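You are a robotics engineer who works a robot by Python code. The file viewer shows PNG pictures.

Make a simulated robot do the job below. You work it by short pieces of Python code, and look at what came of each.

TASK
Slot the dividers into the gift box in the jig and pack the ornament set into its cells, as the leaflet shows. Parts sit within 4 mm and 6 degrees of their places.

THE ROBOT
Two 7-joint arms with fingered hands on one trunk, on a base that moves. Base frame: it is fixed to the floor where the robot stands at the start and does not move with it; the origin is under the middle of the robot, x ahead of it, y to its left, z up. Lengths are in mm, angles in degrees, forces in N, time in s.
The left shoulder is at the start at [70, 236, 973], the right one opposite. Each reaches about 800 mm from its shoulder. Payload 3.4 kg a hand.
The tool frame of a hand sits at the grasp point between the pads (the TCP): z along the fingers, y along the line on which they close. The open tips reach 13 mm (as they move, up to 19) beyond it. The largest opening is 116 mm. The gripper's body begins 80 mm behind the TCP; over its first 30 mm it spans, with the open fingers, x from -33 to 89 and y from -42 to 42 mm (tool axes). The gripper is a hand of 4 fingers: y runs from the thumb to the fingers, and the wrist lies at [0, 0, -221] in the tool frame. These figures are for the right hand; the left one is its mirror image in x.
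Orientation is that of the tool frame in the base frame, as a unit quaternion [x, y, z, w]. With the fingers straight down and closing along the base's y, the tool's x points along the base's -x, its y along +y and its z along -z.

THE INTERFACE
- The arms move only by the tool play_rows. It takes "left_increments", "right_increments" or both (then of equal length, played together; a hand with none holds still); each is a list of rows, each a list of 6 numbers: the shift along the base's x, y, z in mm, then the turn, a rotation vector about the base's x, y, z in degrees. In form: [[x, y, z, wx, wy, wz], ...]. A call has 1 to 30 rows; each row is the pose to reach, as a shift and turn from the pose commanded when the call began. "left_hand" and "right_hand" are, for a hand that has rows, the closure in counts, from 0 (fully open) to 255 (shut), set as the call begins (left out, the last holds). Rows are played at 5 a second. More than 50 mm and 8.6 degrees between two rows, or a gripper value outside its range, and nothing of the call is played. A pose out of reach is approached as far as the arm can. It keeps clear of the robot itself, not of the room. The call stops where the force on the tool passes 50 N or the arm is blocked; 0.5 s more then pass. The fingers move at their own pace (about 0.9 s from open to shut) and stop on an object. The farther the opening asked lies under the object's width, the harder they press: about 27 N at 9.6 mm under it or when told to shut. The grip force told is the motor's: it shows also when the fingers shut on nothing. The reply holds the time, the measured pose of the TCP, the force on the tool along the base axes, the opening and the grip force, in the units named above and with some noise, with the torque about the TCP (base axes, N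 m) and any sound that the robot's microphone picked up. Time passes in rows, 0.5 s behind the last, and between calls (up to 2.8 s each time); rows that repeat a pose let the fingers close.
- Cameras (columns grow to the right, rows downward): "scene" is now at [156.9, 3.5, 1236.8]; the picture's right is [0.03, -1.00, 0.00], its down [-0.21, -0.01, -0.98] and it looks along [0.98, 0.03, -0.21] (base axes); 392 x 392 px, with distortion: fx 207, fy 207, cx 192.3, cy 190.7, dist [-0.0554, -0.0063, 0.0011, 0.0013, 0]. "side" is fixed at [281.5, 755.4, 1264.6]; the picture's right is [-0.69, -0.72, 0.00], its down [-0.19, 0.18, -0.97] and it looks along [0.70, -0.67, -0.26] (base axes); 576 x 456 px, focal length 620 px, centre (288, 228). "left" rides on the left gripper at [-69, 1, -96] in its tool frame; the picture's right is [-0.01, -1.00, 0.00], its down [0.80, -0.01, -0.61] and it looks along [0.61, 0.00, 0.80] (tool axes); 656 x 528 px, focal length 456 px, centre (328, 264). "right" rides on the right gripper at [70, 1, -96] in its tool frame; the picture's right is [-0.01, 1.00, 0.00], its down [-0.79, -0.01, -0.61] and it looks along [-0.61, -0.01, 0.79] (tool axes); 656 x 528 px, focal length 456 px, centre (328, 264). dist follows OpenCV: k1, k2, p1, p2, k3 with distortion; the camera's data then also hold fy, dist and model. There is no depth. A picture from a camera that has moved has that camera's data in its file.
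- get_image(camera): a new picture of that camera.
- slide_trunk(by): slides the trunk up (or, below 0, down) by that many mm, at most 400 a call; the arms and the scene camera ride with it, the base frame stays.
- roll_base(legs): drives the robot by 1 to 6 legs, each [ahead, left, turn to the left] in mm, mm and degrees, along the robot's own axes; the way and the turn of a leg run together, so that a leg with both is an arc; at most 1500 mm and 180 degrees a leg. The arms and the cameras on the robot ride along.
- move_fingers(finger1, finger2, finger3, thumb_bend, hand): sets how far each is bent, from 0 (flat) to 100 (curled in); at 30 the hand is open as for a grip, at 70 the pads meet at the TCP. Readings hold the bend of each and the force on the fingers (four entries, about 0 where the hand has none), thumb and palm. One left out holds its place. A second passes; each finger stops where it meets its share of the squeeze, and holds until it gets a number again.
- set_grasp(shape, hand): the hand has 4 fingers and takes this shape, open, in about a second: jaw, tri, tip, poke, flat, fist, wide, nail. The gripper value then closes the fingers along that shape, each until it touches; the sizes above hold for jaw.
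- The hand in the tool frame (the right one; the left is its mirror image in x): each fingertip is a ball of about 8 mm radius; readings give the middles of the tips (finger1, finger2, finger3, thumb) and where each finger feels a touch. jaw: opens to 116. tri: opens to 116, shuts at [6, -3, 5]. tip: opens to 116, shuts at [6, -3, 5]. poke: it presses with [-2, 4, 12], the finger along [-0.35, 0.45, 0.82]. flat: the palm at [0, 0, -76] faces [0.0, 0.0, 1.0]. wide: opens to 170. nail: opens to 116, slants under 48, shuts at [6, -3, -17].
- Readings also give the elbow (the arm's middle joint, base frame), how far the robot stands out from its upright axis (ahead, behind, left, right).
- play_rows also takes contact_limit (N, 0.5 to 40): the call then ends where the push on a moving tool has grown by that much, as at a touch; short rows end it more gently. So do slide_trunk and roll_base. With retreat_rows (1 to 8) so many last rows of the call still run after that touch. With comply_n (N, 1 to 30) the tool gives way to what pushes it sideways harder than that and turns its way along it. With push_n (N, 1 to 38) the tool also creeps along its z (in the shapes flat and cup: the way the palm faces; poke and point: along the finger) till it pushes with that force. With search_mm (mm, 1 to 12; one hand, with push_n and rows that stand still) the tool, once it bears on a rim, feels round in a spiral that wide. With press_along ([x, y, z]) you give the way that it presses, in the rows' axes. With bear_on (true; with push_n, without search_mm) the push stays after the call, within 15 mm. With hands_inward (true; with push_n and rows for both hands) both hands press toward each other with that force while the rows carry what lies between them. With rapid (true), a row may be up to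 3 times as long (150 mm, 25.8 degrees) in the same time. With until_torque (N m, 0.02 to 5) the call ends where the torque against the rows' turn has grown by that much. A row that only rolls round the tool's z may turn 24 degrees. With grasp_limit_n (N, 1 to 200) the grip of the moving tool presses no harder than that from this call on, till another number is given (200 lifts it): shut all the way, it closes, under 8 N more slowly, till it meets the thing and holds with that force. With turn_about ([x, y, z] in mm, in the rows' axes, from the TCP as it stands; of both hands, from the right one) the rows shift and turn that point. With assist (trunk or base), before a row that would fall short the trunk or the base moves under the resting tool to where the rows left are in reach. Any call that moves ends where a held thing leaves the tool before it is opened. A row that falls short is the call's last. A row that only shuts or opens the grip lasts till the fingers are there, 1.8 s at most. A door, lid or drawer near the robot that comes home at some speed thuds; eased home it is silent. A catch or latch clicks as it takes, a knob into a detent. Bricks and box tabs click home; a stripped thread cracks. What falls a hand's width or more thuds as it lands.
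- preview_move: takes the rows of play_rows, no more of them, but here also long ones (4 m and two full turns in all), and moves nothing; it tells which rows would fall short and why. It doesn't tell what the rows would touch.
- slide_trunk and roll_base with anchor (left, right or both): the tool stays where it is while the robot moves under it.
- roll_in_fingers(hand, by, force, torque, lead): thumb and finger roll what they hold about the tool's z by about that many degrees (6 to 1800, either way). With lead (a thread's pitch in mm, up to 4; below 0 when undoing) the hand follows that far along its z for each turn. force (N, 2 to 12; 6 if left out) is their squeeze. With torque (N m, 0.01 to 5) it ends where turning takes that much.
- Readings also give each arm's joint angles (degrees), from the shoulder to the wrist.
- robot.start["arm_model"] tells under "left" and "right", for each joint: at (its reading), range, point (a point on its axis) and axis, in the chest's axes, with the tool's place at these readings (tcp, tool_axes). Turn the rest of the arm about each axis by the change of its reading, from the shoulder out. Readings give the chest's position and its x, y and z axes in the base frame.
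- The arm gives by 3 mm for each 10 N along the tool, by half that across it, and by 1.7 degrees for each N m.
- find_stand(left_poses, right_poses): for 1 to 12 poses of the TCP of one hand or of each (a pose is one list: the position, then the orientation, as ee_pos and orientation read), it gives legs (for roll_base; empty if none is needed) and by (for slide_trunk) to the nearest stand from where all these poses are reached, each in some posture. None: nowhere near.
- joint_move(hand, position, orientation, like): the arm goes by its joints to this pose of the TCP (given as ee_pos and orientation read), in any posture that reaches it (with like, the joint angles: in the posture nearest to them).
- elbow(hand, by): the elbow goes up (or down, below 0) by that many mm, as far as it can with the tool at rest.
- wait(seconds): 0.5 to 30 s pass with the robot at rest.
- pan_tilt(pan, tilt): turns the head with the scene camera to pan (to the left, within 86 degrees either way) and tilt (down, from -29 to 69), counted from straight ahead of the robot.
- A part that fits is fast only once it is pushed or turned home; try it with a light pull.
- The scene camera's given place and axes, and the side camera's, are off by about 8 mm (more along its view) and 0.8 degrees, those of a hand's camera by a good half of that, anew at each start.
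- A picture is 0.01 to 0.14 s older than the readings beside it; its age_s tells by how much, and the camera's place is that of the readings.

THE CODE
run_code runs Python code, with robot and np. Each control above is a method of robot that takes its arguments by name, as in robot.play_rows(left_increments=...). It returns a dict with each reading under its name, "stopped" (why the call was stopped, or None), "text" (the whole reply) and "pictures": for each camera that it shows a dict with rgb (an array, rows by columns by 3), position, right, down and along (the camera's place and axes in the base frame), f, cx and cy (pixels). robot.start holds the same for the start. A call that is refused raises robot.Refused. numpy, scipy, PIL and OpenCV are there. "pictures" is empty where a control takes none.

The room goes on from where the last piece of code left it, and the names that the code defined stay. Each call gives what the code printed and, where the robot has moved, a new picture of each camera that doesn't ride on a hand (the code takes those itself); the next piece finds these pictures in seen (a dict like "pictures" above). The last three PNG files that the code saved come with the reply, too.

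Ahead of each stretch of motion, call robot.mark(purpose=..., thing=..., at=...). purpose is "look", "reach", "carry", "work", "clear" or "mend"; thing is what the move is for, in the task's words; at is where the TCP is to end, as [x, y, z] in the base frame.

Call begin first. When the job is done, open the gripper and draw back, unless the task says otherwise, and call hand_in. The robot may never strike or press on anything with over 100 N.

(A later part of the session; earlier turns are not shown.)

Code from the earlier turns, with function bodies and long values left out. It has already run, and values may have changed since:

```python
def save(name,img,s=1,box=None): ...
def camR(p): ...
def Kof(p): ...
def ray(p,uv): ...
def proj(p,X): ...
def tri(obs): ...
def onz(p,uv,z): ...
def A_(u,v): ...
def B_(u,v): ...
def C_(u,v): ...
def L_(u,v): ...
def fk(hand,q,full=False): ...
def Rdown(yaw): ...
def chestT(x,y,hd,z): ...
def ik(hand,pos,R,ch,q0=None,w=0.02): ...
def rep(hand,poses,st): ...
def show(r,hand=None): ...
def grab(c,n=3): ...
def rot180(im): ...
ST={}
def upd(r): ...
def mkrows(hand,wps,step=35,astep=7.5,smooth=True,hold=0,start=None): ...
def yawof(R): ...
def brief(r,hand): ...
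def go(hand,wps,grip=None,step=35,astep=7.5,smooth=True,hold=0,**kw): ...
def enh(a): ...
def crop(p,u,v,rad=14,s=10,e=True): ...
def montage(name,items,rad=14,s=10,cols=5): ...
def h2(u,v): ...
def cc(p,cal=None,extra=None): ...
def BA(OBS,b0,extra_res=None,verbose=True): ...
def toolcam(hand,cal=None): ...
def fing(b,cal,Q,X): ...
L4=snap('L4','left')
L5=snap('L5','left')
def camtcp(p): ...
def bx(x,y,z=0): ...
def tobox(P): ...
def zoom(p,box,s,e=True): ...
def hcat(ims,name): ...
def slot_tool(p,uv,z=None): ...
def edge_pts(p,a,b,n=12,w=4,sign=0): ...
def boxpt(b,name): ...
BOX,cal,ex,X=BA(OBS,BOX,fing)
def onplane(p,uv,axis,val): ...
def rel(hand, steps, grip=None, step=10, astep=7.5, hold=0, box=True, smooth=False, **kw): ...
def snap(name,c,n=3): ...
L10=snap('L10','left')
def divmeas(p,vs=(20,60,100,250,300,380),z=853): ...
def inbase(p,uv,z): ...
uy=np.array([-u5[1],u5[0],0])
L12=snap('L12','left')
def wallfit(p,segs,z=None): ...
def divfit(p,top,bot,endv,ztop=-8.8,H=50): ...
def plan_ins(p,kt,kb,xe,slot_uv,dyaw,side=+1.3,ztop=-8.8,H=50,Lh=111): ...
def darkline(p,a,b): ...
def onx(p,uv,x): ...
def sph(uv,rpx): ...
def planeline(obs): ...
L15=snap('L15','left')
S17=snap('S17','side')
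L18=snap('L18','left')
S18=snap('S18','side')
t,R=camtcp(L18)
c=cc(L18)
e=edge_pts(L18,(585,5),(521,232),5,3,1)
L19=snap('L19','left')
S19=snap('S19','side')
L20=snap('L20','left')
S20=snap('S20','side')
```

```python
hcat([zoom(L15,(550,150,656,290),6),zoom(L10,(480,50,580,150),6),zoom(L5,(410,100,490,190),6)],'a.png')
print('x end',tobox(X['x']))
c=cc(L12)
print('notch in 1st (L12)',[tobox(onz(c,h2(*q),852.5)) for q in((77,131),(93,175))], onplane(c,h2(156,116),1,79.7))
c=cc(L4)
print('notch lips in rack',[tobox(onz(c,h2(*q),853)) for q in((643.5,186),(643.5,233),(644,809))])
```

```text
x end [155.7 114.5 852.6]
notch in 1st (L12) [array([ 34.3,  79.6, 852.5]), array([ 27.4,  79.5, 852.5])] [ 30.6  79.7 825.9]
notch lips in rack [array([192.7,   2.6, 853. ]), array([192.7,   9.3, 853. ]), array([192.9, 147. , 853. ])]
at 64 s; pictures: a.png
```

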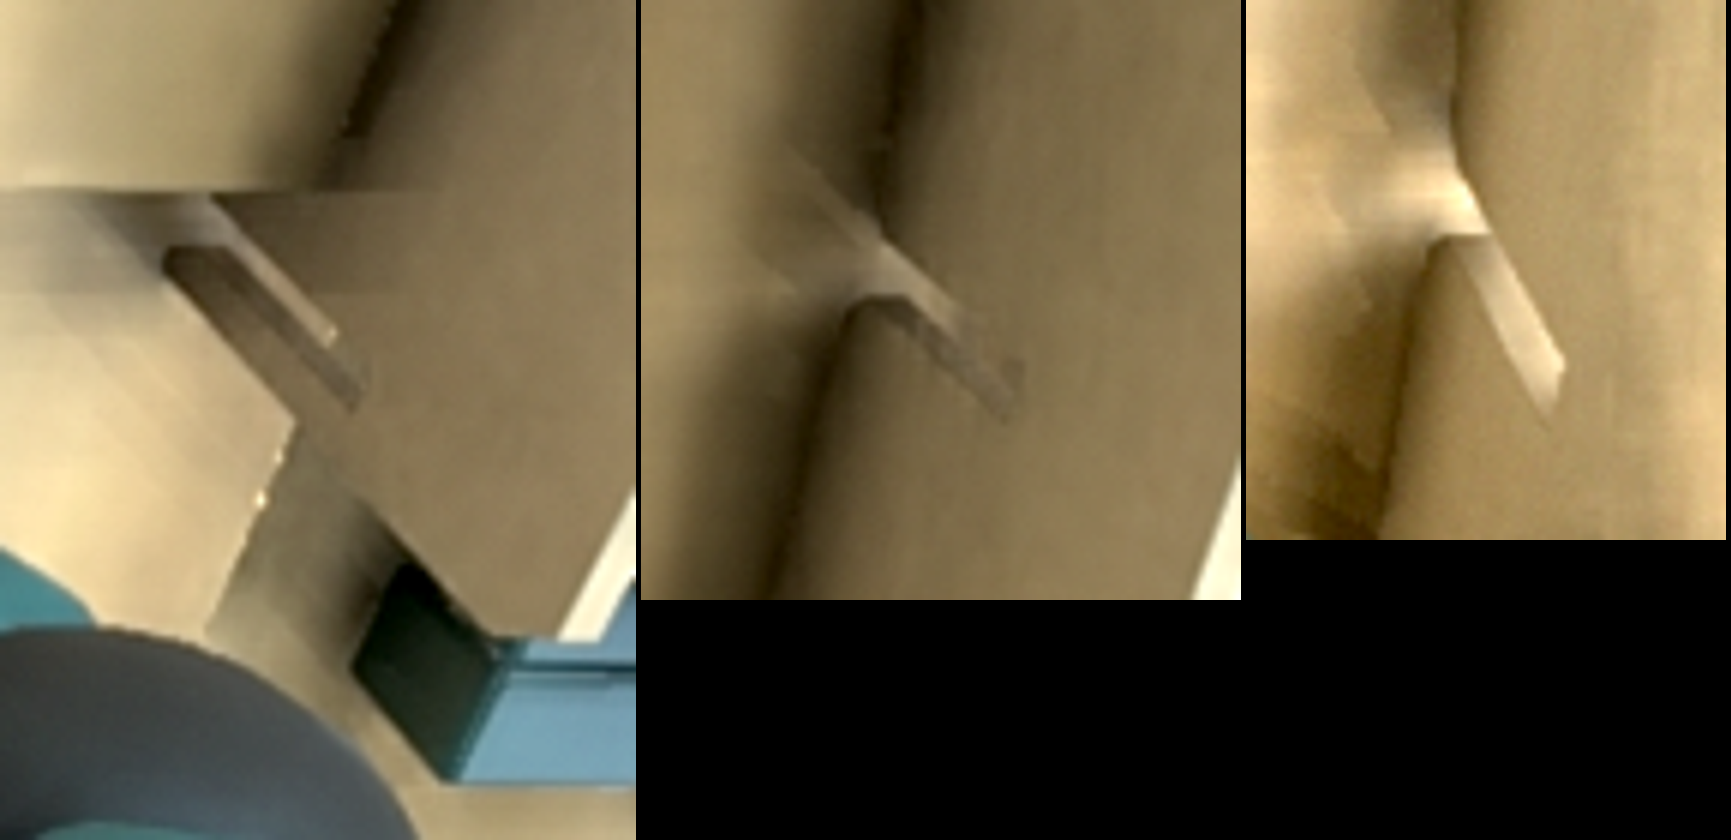

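```python
for p,qs in((L15,[(550+355/6,150+410/6),(550+370/6,150+365/6),(550+558/6,150+638/6),(550+492/6,150+635/6),(550+165/6,150+265/6)]),(L10,[(480+367/6,50+422/6),(480+381/6,50+365/6)]),(L5,[(410+304/6,100+425/6),(410+319/6,100+365/6)])):
    print([onplane(cc(p),np.array(q)-.42,0,157.2) for q in qs])
GX=bx(156,13,845)
robot.mark(purpose='clear',thing='third long divider',at=list(ST['left'][0]+[0,0,40]))
p0,R0_=ST['left']
r=go('left',[(p0+[0,0,1],R0_,1),(p0+[0,0,40],R0_,22)],grip=220,smooth=False)
robot.mark(purpose='reach',thing='cross divider',at=list(GX))
r=go('left',[(ST['left'][0]+[35,30,25],Rdown(-8)),(GX+[-25,-5,60],Rdown(-76)),(GX+[0,0,40],Rdown(-84.9))])
L21=snap('L21','left')
m=divmeas(L21,(20,60,100,140,250,330));print(np.array(m))
t,R=camtcp(L21);print(np.array([R.inv().apply(onz(cc(L21),q[:2],853)-t) for q in m]))
save('a.png',L21['rgb'],2)
```

```text
[array([157.2, 112.4, 830. ]), array([157.2, 109.3, 829.6]), array([157.2, 112.9, 854.2]), array([157.2, 116.1, 849.5]), array([157.2, 115.7, 804.4])]
[array([157.2,  16.8, 831.3]), array([157.2,  13.7, 831. ])]
[array([157.2,  18.3, 827.6]), array([157.2,  15.2, 828. ])]
t 66.2 stop None pos [953.1, 107.4, 882.2] yaw 5.03 z [0.035, 0.018, -0.999] F [0.3, 0.7, -0.6] M [-0.02, -0.01, -0.02] gap 16.6 gf 0.0 q [104.3, 34.8, -112.7, 127.7, -91.5, 72.7, 11.2]
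    ["left joints allow a turn about the tool's z of: [180.0, -160.0]"]
t 69.5 stop None pos [1161.4, 221.9, 884.7] yaw -84.97 z [0.003, 0.0, -1.0] F [-0.4, -0.2, 0.0] M [0.01, 0.03, 0.0] gap 16.4 gf 0.2 q [98.3, 40.2, -109.9, 83.5, -81.9, 76.3, -128.8]
    ["left joints allow a turn about the tool's z of: [40.0, -310.0]"]
[[329.3  20.    9.8]
 [329.1  60.    9.4]
 [329.1 100.    9.1]
 [328.8 140.    8.2]
 [328.2 250.    7.2]
 [328.  330.    5.6]]
[[-52.6  -1.8  31.3]
 [-43.2  -1.8  31.3]
 [-32.9  -1.8  31.3]
 [-21.4  -1.7  31.3]
 [ 17.8  -1.6  31.3]
 [ 56.3  -1.6  31.3]]
at 70 s; pictures: scene, side, a.png
```

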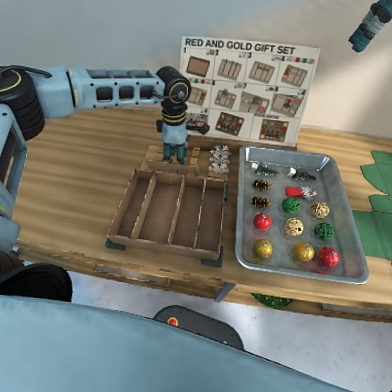

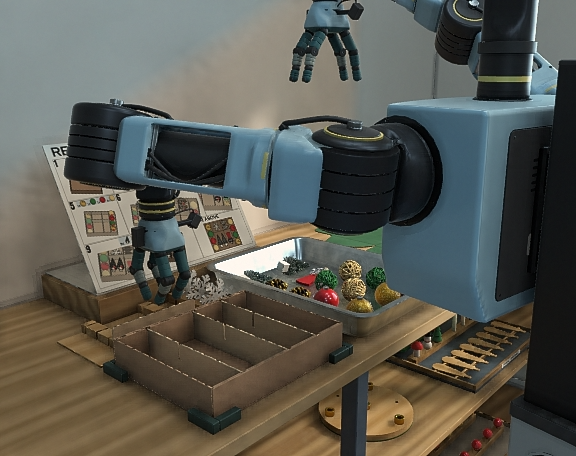

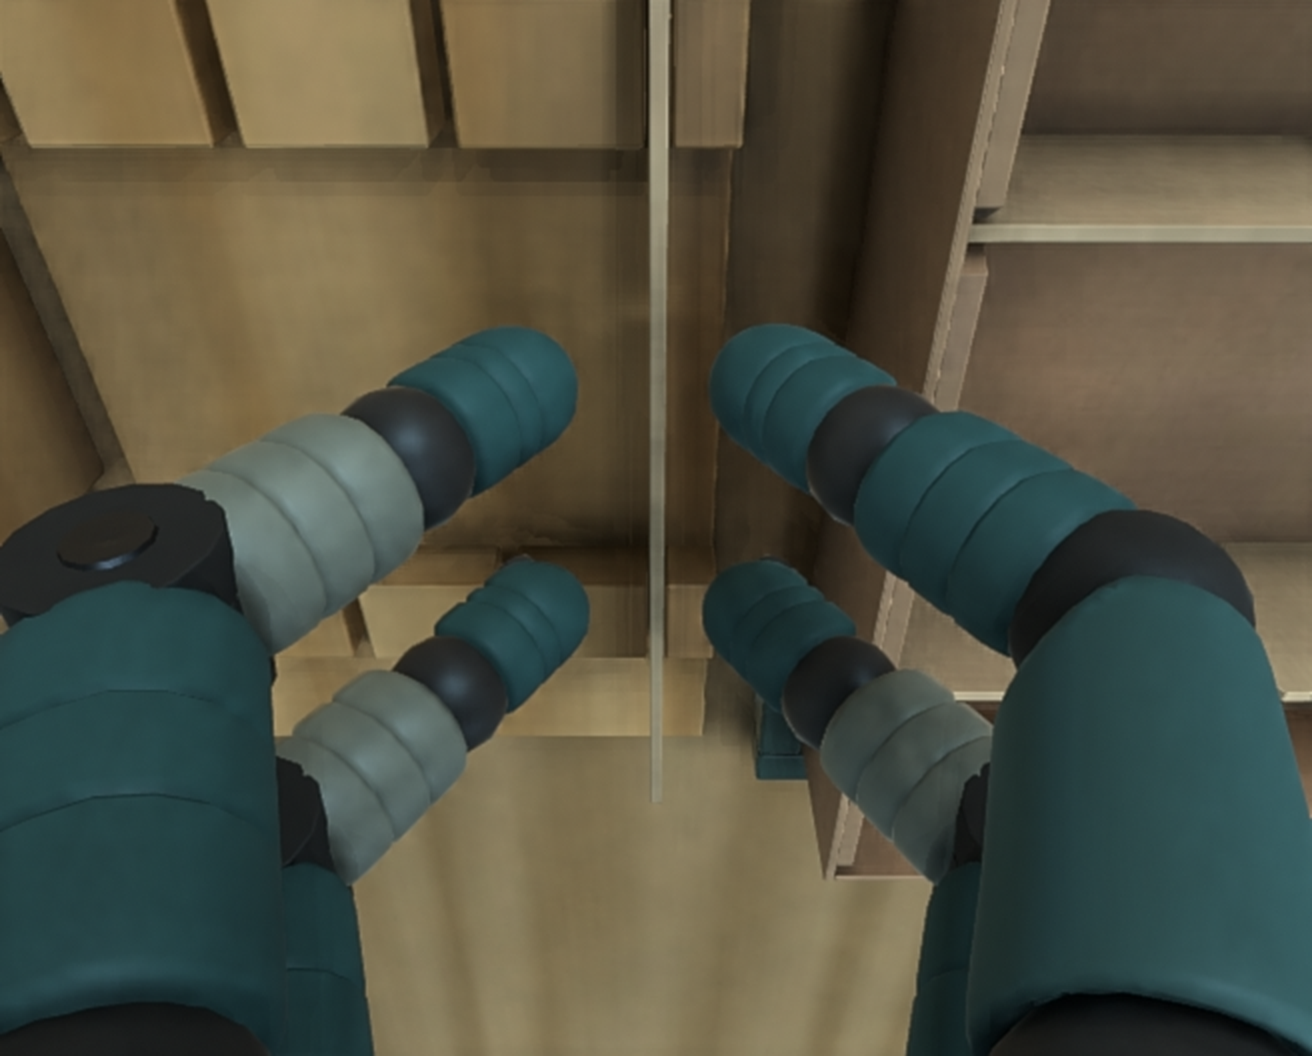

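```python
c=cc(L21)
endp=inbase(L21,(328,400.3),853);mid=inbase(L21,(328.5,200),853)
print('end',tobox(endp),'mid',tobox(mid),'dividers',tobox(inbase(L21,(560,116.2),852.5)),tobox(inbase(L21,(490,347.7),852.5)),tobox(inbase(L21,(645,116.2),852.5)))
G=mid+uy*((endp-mid)@uy-94.5);G[2]=845;print(tobox(G))
r=go('left',[(G+[0,0,20],Rdown(-84.9)),(G,None)],grip=230,step=15)
r=rel('left',[(0,0,0)],grip=255)
L22=snap('L22','left')
off=(endp-ST['left'][0])@uy;print('end offset',off)
T=bx(30.5,81+2-off,912)
robot.mark(purpose='carry',thing='cross divider',at=[T[0],T[1],843])
p0,R0_=ST['left']
r=go('left',[(p0+[0,0,35],R0_,18),(p0+[-3,0,70],R0_,25),(T+[25,6,5],None),(T,Rdown(-85),20)])
L23=snap('L23','left');S23=snap('S23','side')
save('a.png',L23['rgb'],2);save('b.png',S23['rgb'],5,(110,240,350,430))
hcat([zoom(L22,(300,0,345,100),10),zoom(L23,(300,0,345,100),10),zoom(L23,(295,70,350,170),10),zoom(L23,(300,320,345,420),10)],'c.png')
```

```text
end [155.7 114.4 853. ] mid [155.6  11.9 853. ] dividers [ 90.1 -14.7 852.5] [ 89.6  80.4 852.5] [ 66.1 -14.7 852.5]
[155.6  19.9 845. ]
t 71.0 stop None pos [1161.0, 228.7, 843.8] yaw -84.97 z [0.003, 0.0, -1.0] F [0.7, 0.3, 0.3] M [0.04, 0.0, -0.03] gap 11.0 gf 0.1 q [94.2, 40.4, -111.2, 82.8, -84.5, 71.9, -129.1]
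    ["left joints allow a turn about the tool's z of: [40.0, -310.0]"]
t 72.1 stop None pos [1161.4, 228.6, 843.5] yaw -85.06 z [0.003, 0.0, -1.0] F [0.0, 0.0, 0.0] M [-0.01, 0.02, -0.03] gap 0.0 gf 27.3 q [94.1, 40.4, -111.2, 82.7, -84.5, 71.9, -129.3]
    ["left joints allow a turn about the tool's z of: [40.0, -310.0]"]
   box [157.3  20.9 843.5]
end offset 93.41225628128677
t 74.5 stop None pos [1035.4, 185.9, 912.7] yaw -84.89 z [0.001, -0.001, -1.0] F [0.3, 0.6, -1.4] M [0.01, 0.01, -0.03] gap 0.0 gf 27.1 q [104.7, 50.6, -109.4, 117.3, -85.4, 78.6, -105.4]
    ["left joints allow a turn about the tool's z of: [60.0, -280.0]"]
at 75 s; pictures: scene, side, a.png, b.png, c.png
```

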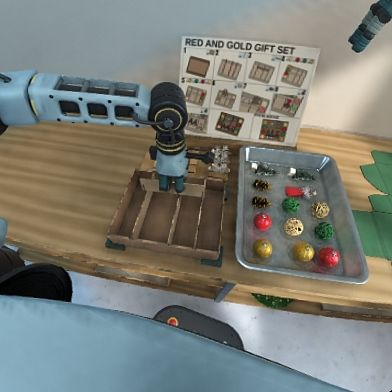

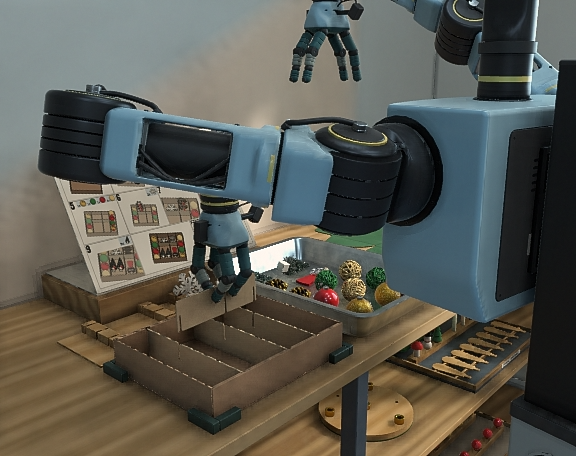

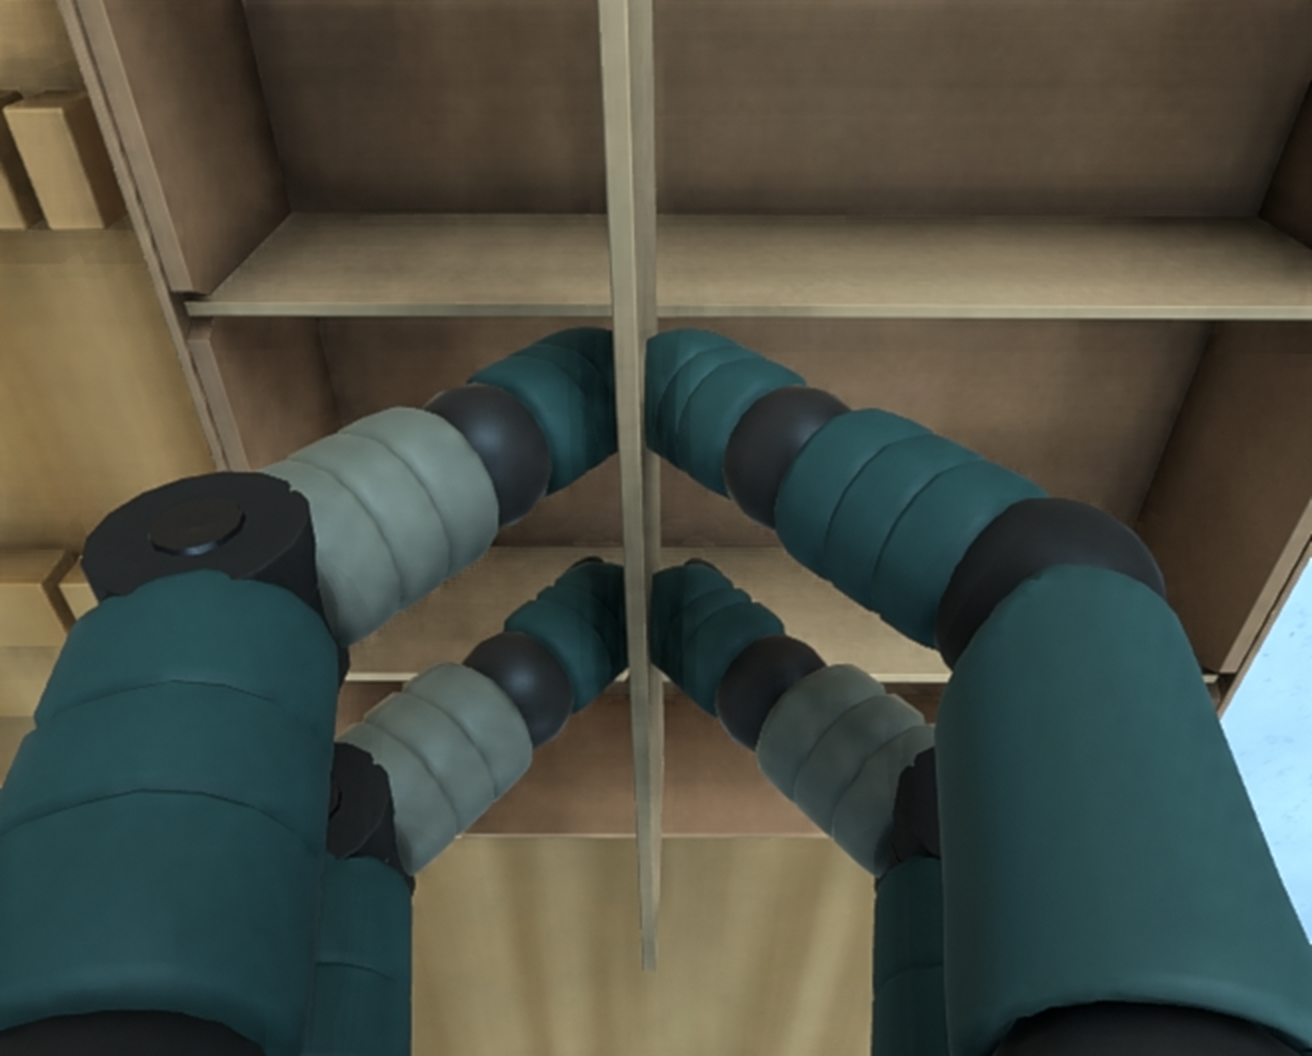

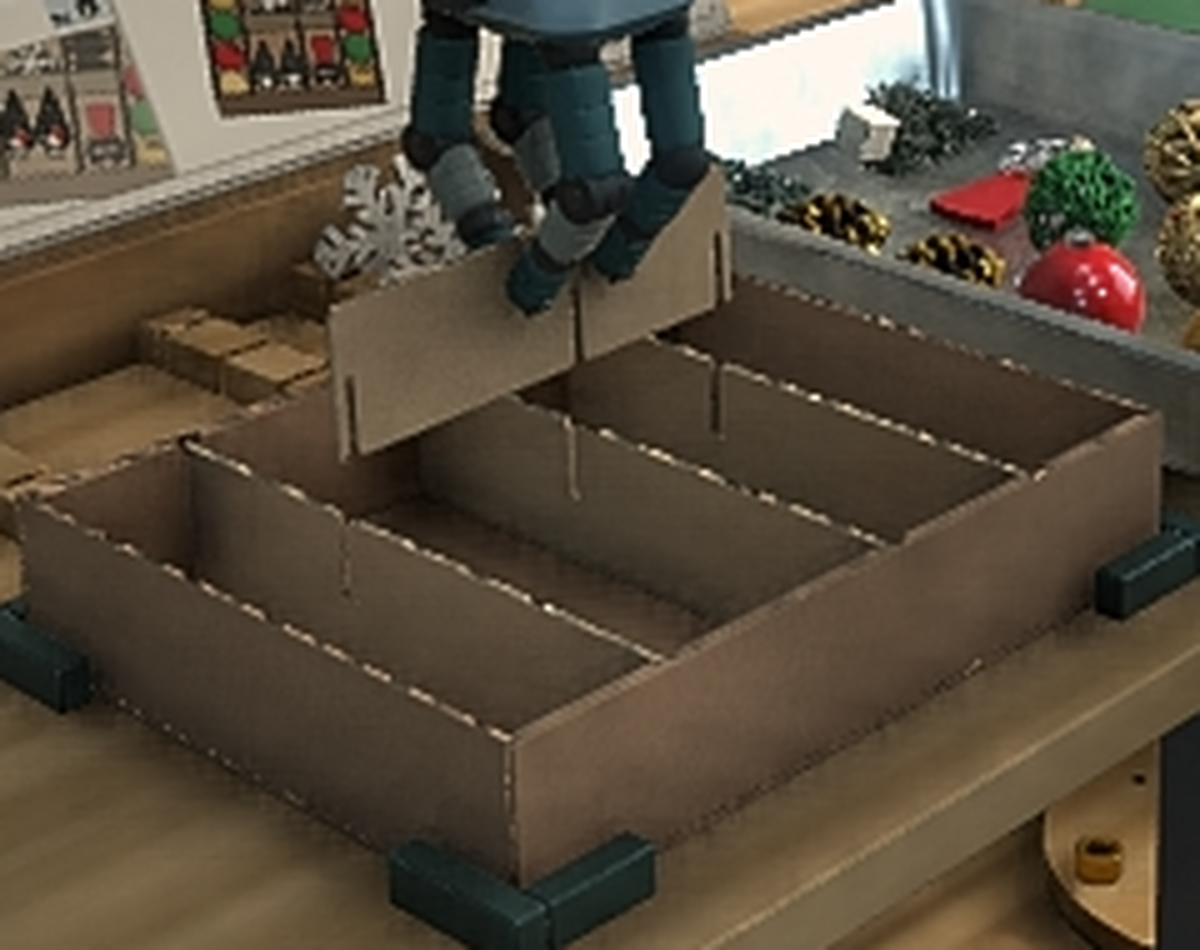

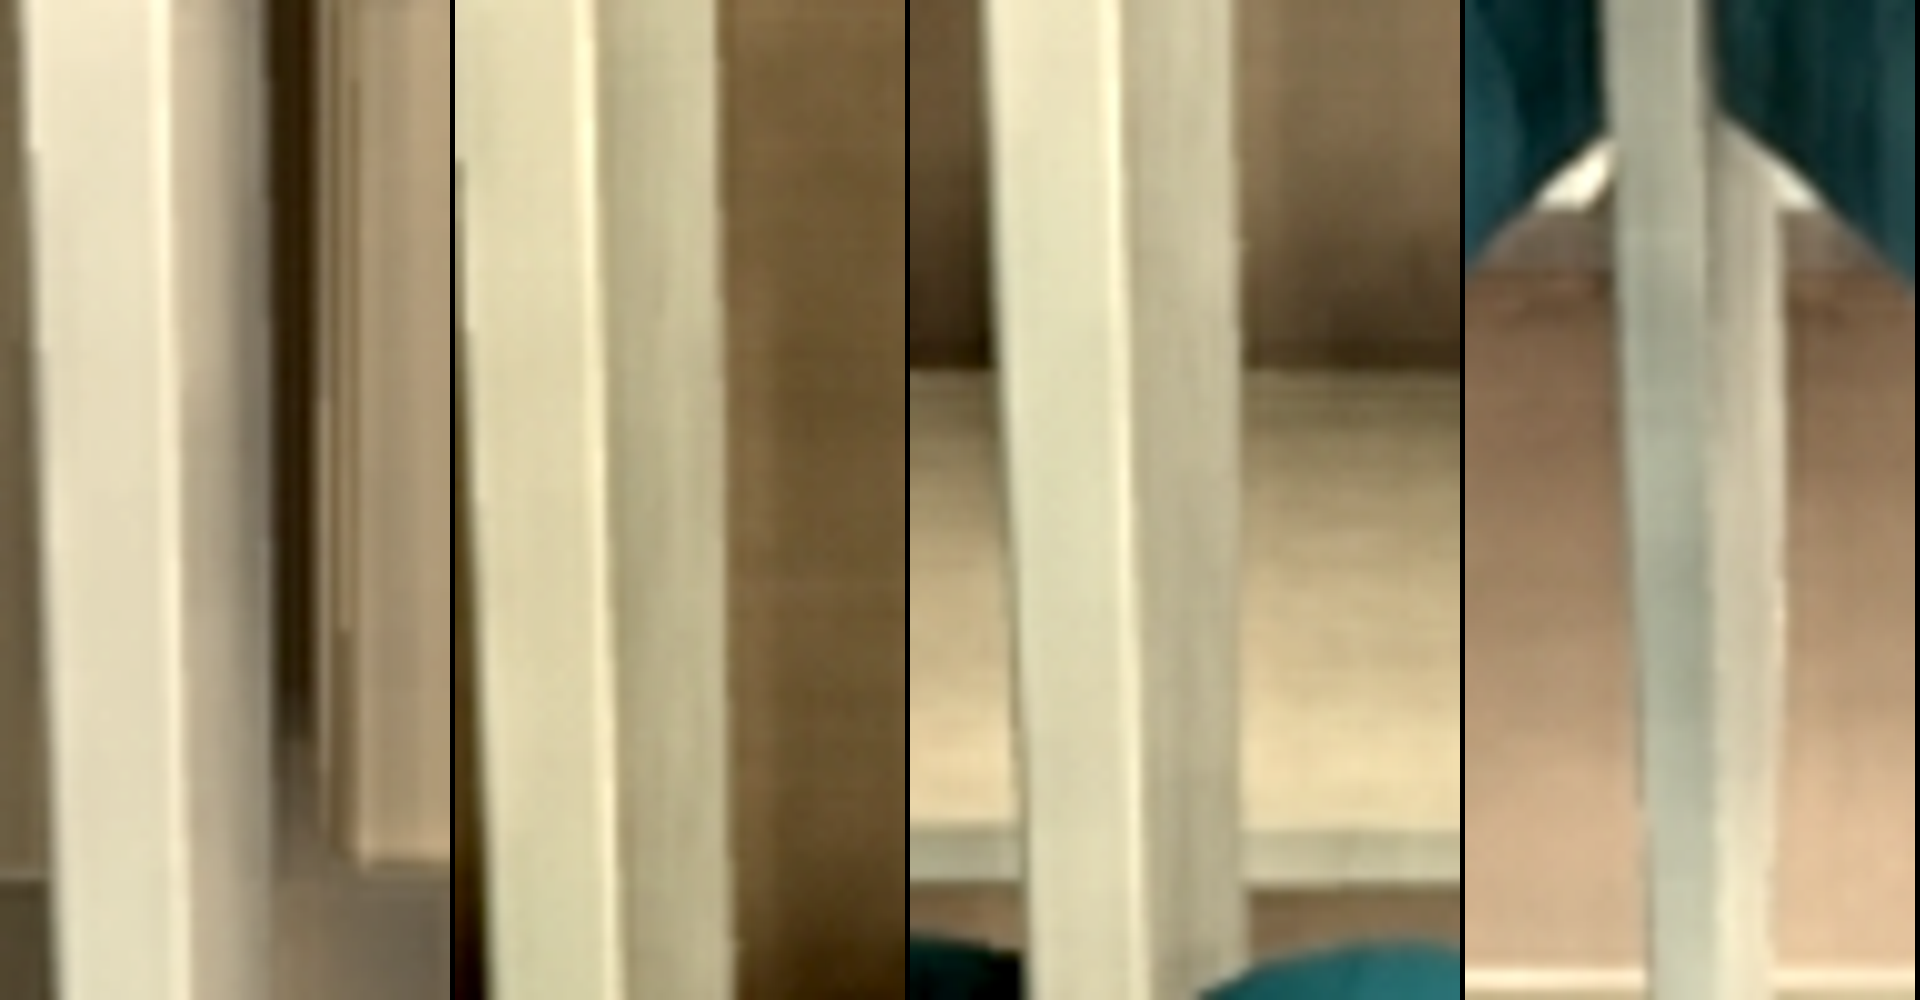

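```python
c=cc(L23);t,R=camtcp(L23)
for p in(L22,L23):
    g=p['rgb'].astype(float).mean(2);print(g[476:492,323:326].mean(1).astype(int))
kt,kb,xe=divfit(L23,[(306.4,2),(309.9,98),(312.5,168),(318.3,325),(321,415),(324.3,483)],[(325.8,2),(327.4,98),(328.4,160),(331.3,350)],484,ztop=-9.3,H=49.5)
e=np.vstack([edge_pts(L23,(110,157),(290,158),4,2,-1),edge_pts(L23,(345,158),(640,160),4,2,-1)]);print('mid div far edge',tobox(np.array([onz(c,q,852.5) for q in e]))[:,:2].T)
e=np.vstack([edge_pts(L23,(176,340),(200,340),2,2,-1),edge_pts(L23,(445,341),(468,341),2,2,-1)]);print('left div far edge',tobox(np.array([onz(c,q,852.5) for q in e]))[:,:2].T)
print('far end of mid',tobox(onz(c,h2(187,309),852.5)),'liner',tobox(onz(c,h2(193,291),BOX[3])),'near liner',tobox(onz(c,h2(1232,674),BOX[3])),'notch left',tobox(onz(c,(313.2,340),852.5)),tobox(onz(c,(331,340),852.5)))
k=(kt[0]+kb[0])/2
for xe_ in(xe,):
  for nm,x in(('left',xe_-2),('mid',xe_-96.4),('right',xe_-163)):
    print(nm,tobox(t+R.apply([x,np.polyval(kt,20)+k*(x-20),-9.3])),tobox(t+R.apply([x,np.polyval(kb,20)+1.3+k*(x-20),40.2])))
print('tcp',tobox(t))
```

```text
[127 127 128 129 130 130 132 135 135 125 123 124 124 124 124 124]
[106 107 109 110 111 112 112 113 114 117 118 118 117 117 117 118]
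top [-0.0142, 1.2528] bot [-0.0158, -1.7863] end x 96.62061575969287
mid div far edge [[106.5  84.6  62.7  40.9  20.8 -15.1 -51.1 -87.1]
 [-14.6 -14.5 -14.5 -14.5 -14.4 -14.3 -14.1 -13.9]]
left div far edge [[101.3  89.6 -30.4 -41.7]
 [ 80.4  80.4  80.9  81. ]]
far end of mid [112.2 -15.7 852.5] liner [108.8 -20.1 854.9] near liner [-111.    75.8  854.9] notch left [ 34.2  80.6 852.5] [ 25.5  80.6 852.5]
left [ 28.4  83.6 921.4] [ 26.6  83.5 871.9]
mid [ 29.8 -10.8 921.6] [ 28.  -10.9 872.1]
right [ 30.8 -77.4 921.8] [ 29.  -77.5 872.3]
tcp [ 28.6 -11.  912.3]
at 75 s; pictures: none, as the robot has not moved
```

```python
c_=(0,-2.0,-.85)
r=rel('left',[(.8,-1.3,-14)+c_],step=5,astep=1.0)
L24=snap('L24','left');S24=snap('S24','side',5)
def crosschk(p,xe=94):
    c=cc(p);t,R=camtcp(p)
    a=proj(c,bx(100,-14.4,852.5));b=proj(c,bx(45,-14.4,852.5));a2=proj(c,bx(15,-14.4,852.5));b2=proj(c,bx(-70,-14.4,852.5))
    print(a,b,a2,b2)
    for nm,x in(('left',xe-2),('mid',xe-96.4),('right',xe-163)):
        print(nm,tobox(t+R.apply([x,np.polyval(kt,20)+k*(x-20),-10])),tobox(t+R.apply([x,np.polyval(kb,20)+1.3+k*(x-20),40])))
crosschk(L24)
save('a.png',L24['rgb'],2);zoom(S24,(165,275,275,370),13).save('b.png')
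```

```text
t 75.7 stop None pos [1036.4, 184.7, 898.9] yaw -85.87 z [0.031, 0.001, -1.0] F [-0.7, -0.4, -0.4] M [0.01, 0.0, -0.03] gap 0.0 gf 26.9 q [103.4, 50.5, -110.4, 118.4, -89.1, 76.6, -104.6]
    ["left joints allow a turn about the tool's z of: [60.0, -270.0]"]
   box [ 28.9 -11.8 898.9]
[125.2 177.2] [282.3 177.1] [369.7 177.1] [623.8 177. ]
left [ 30.5  79.8 908.8] [ 30.3  79.7 858.7]
mid [ 30.3 -14.6 909. ] [ 30.1 -14.7 859. ]
right [ 30.2 -81.2 909.2] [ 30.  -81.3 859.2]
at 76 s; pictures: scene, side, a.png, b.png
```

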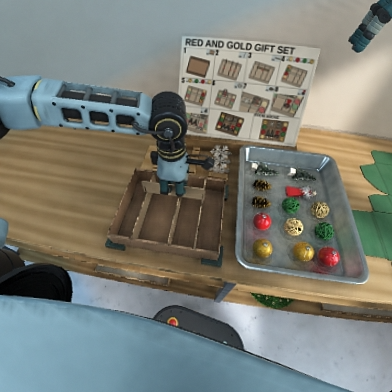

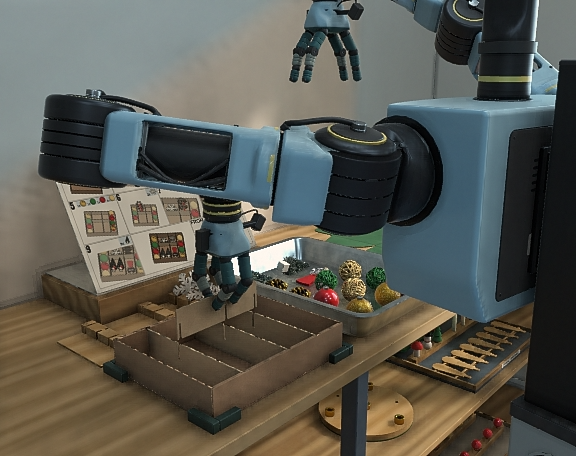

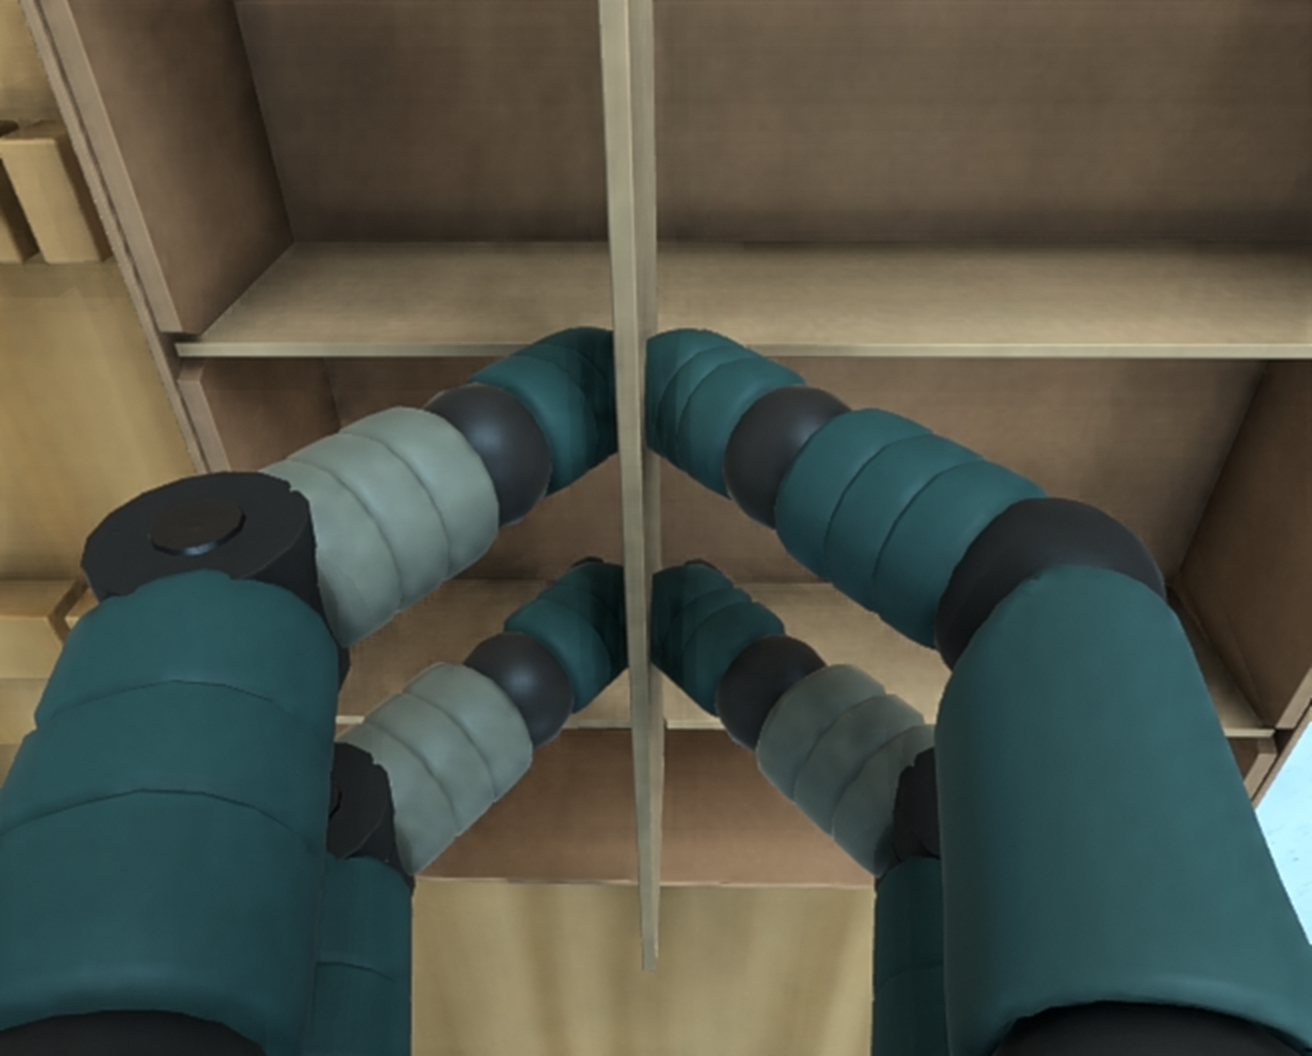

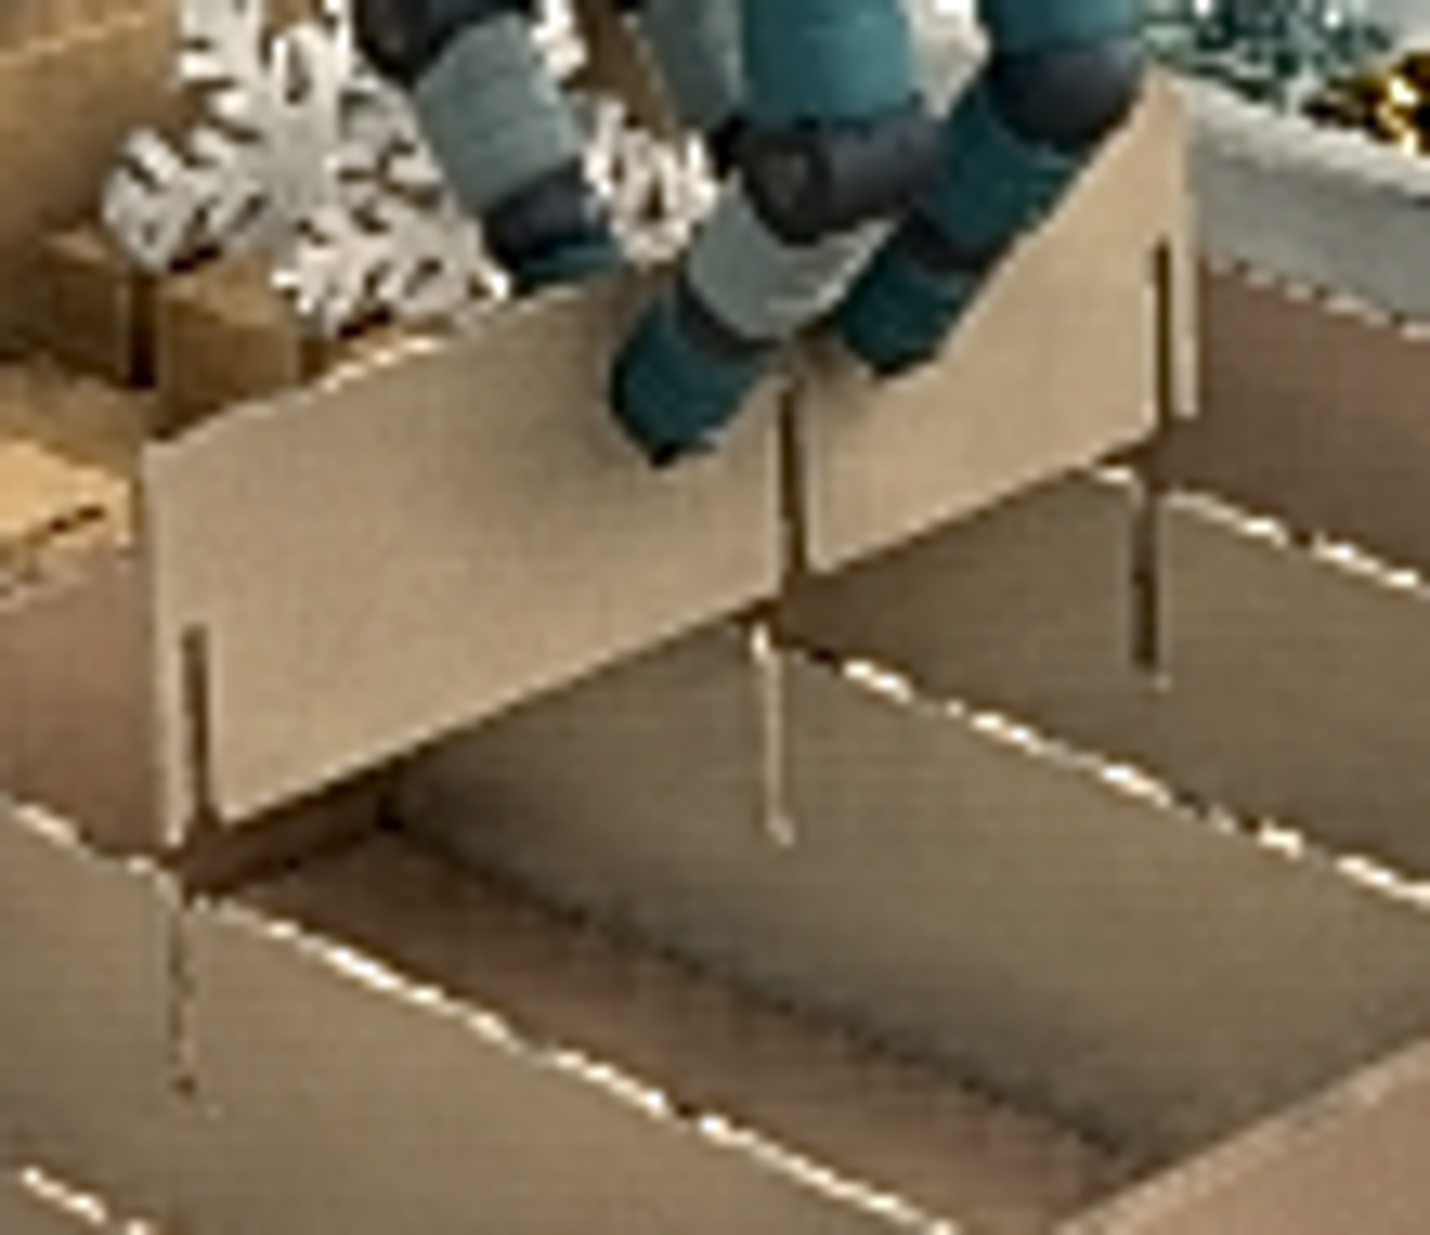

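```python
zoom(L24,(290,335,360,385),20).save('a.png')
c=cc(L24)
print([proj(c,bx(x,79.5,852.5)) for x in(33.8,30.3,26.8)])
print('far end of mid',tobox(onz(c,h2(178,349),852.5)),'liner',tobox(onz(c,h2(186,333),BOX[3])))
```

```text
[array([321.5, 361.2]), array([329. , 361.3]), array([336.5, 361.4])]
far end of mid [112.6 -15.5 852.5] liner [108.7 -19.6 854.9]
at 76 s; pictures: a.png
```

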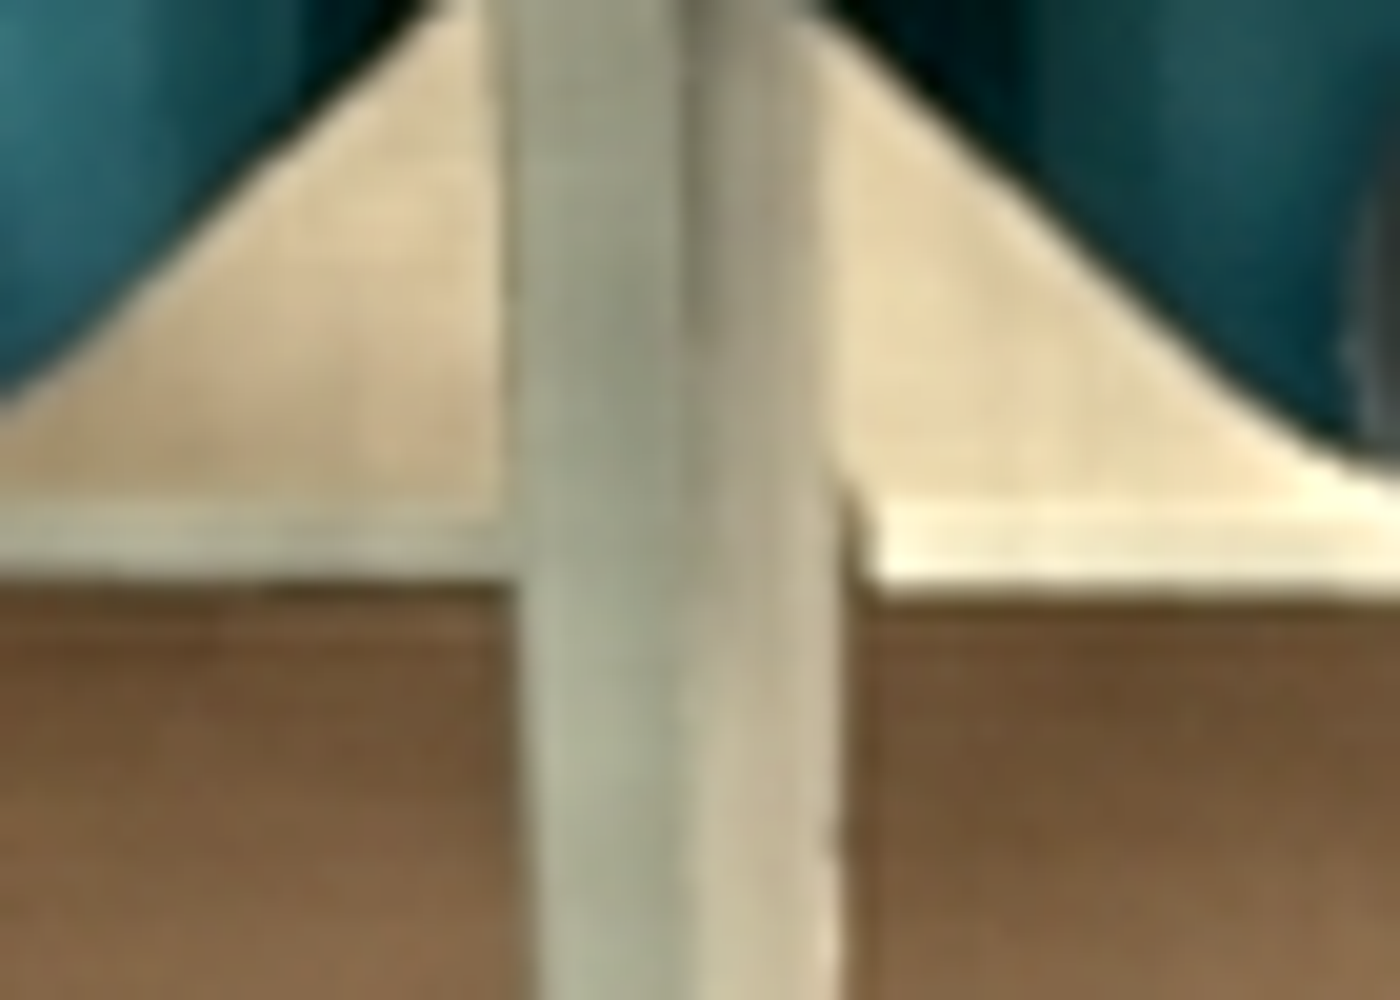

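```python
robot.mark(purpose='work',thing='cross divider',at=list(bx(30,-12,841)))
r=rel('left',[(1.3,0,-3),(1.3,0,-20)],step=4,contact_limit=4)
L25=snap('L25','left');S25=snap('S25','side',5)
hcat([zoom(L25,(220,320,420,520),4),zoom(S25,(165,275,275,370),9)],'a.png')
```

```text
t 77.5 stop None pos [1039.3, 184.7, 880.9] yaw -85.87 z [0.033, -0.0, -0.999] F [0.6, 1.1, 0.2] M [0.02, 0.0, -0.02] gap 0.0 gf 27.3 q [103.0, 49.2, -113.6, 117.3, -90.6, 73.4, -104.3]
    ["left joints allow a turn about the tool's z of: [60.0, -270.0]"]
   box [ 31.8 -12.1 880.9]
at 78 s; pictures: scene, side, a.png
```

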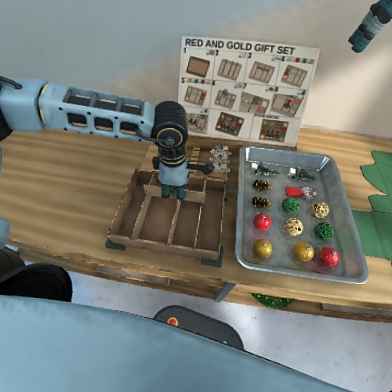

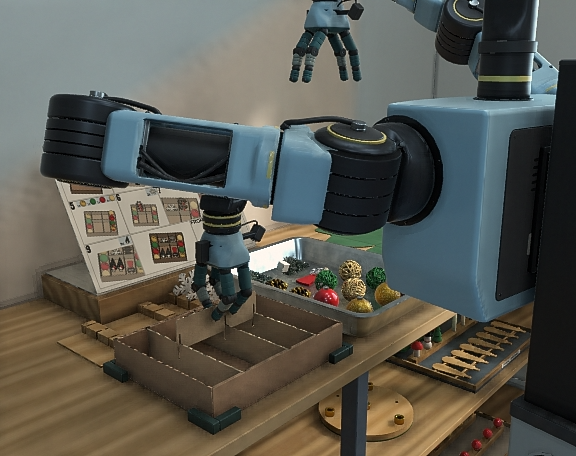

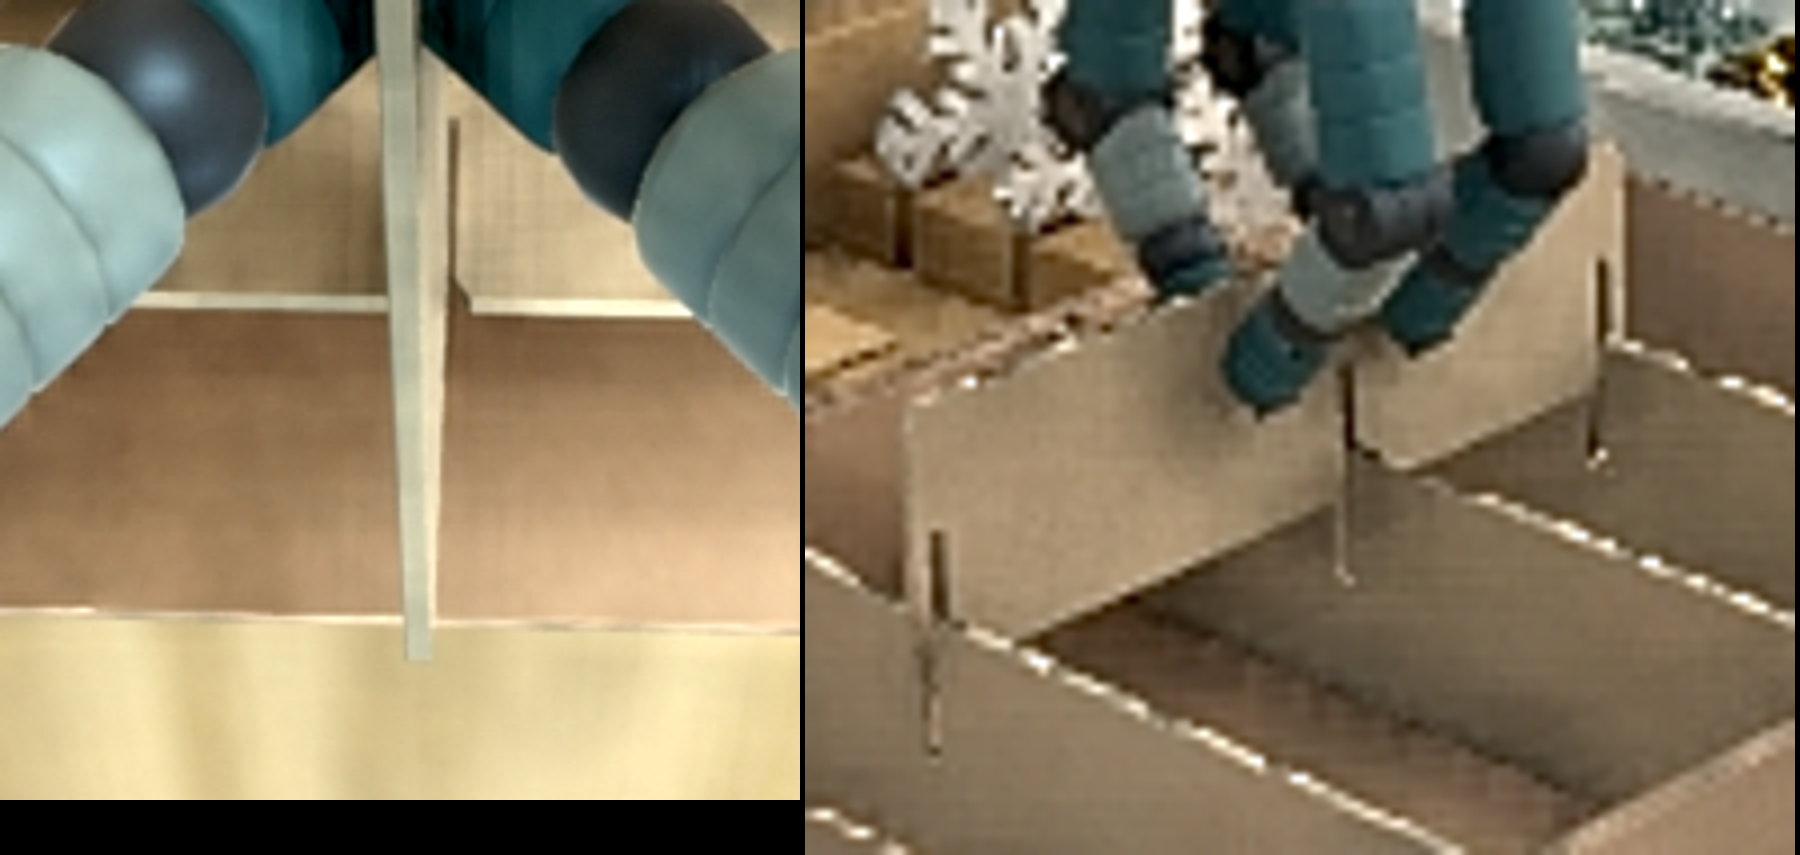

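```python
r=rel('left',[(-.9,0,-5),(-.9,0,-35),(-.9,0,-38),(-.9,0,-41),(-.9,0,-43)],step=5,contact_limit=6)
L26=snap('L26','left');S26=snap('S26','side',5)
hcat([zoom(L26,(220,328,420,528),4),zoom(S26,(165,275,275,370),9)],'a.png')
```

```text
t 79.1 stop stopped in row 5 (left hand): the force on the tool changed by as much as was asked; the commanded pose now lies on the row's line, as far along as the tool got pos [1039.3, 184.0, 865.4] yaw -85.87 z [0.032, 0.003, -0.999] F [-0.5, 0.1, 0.0] M [0.08, 0.0, 0.01] gap 0.0 gf 27.4 q [101.2, 48.5, -114.3, 116.8, -92.5, 72.0, -103.7]
    ["left joints allow a turn about the tool's z of: [60.0, -270.0]", "stopped in row 5 (left hand): the force on the tool changed by as much as was asked; the commanded pose now lies on the row's line, as far along as the tool got"]
   box [ 31.8 -12.8 865.4]
at 79 s; pictures: scene, side, a.png
```

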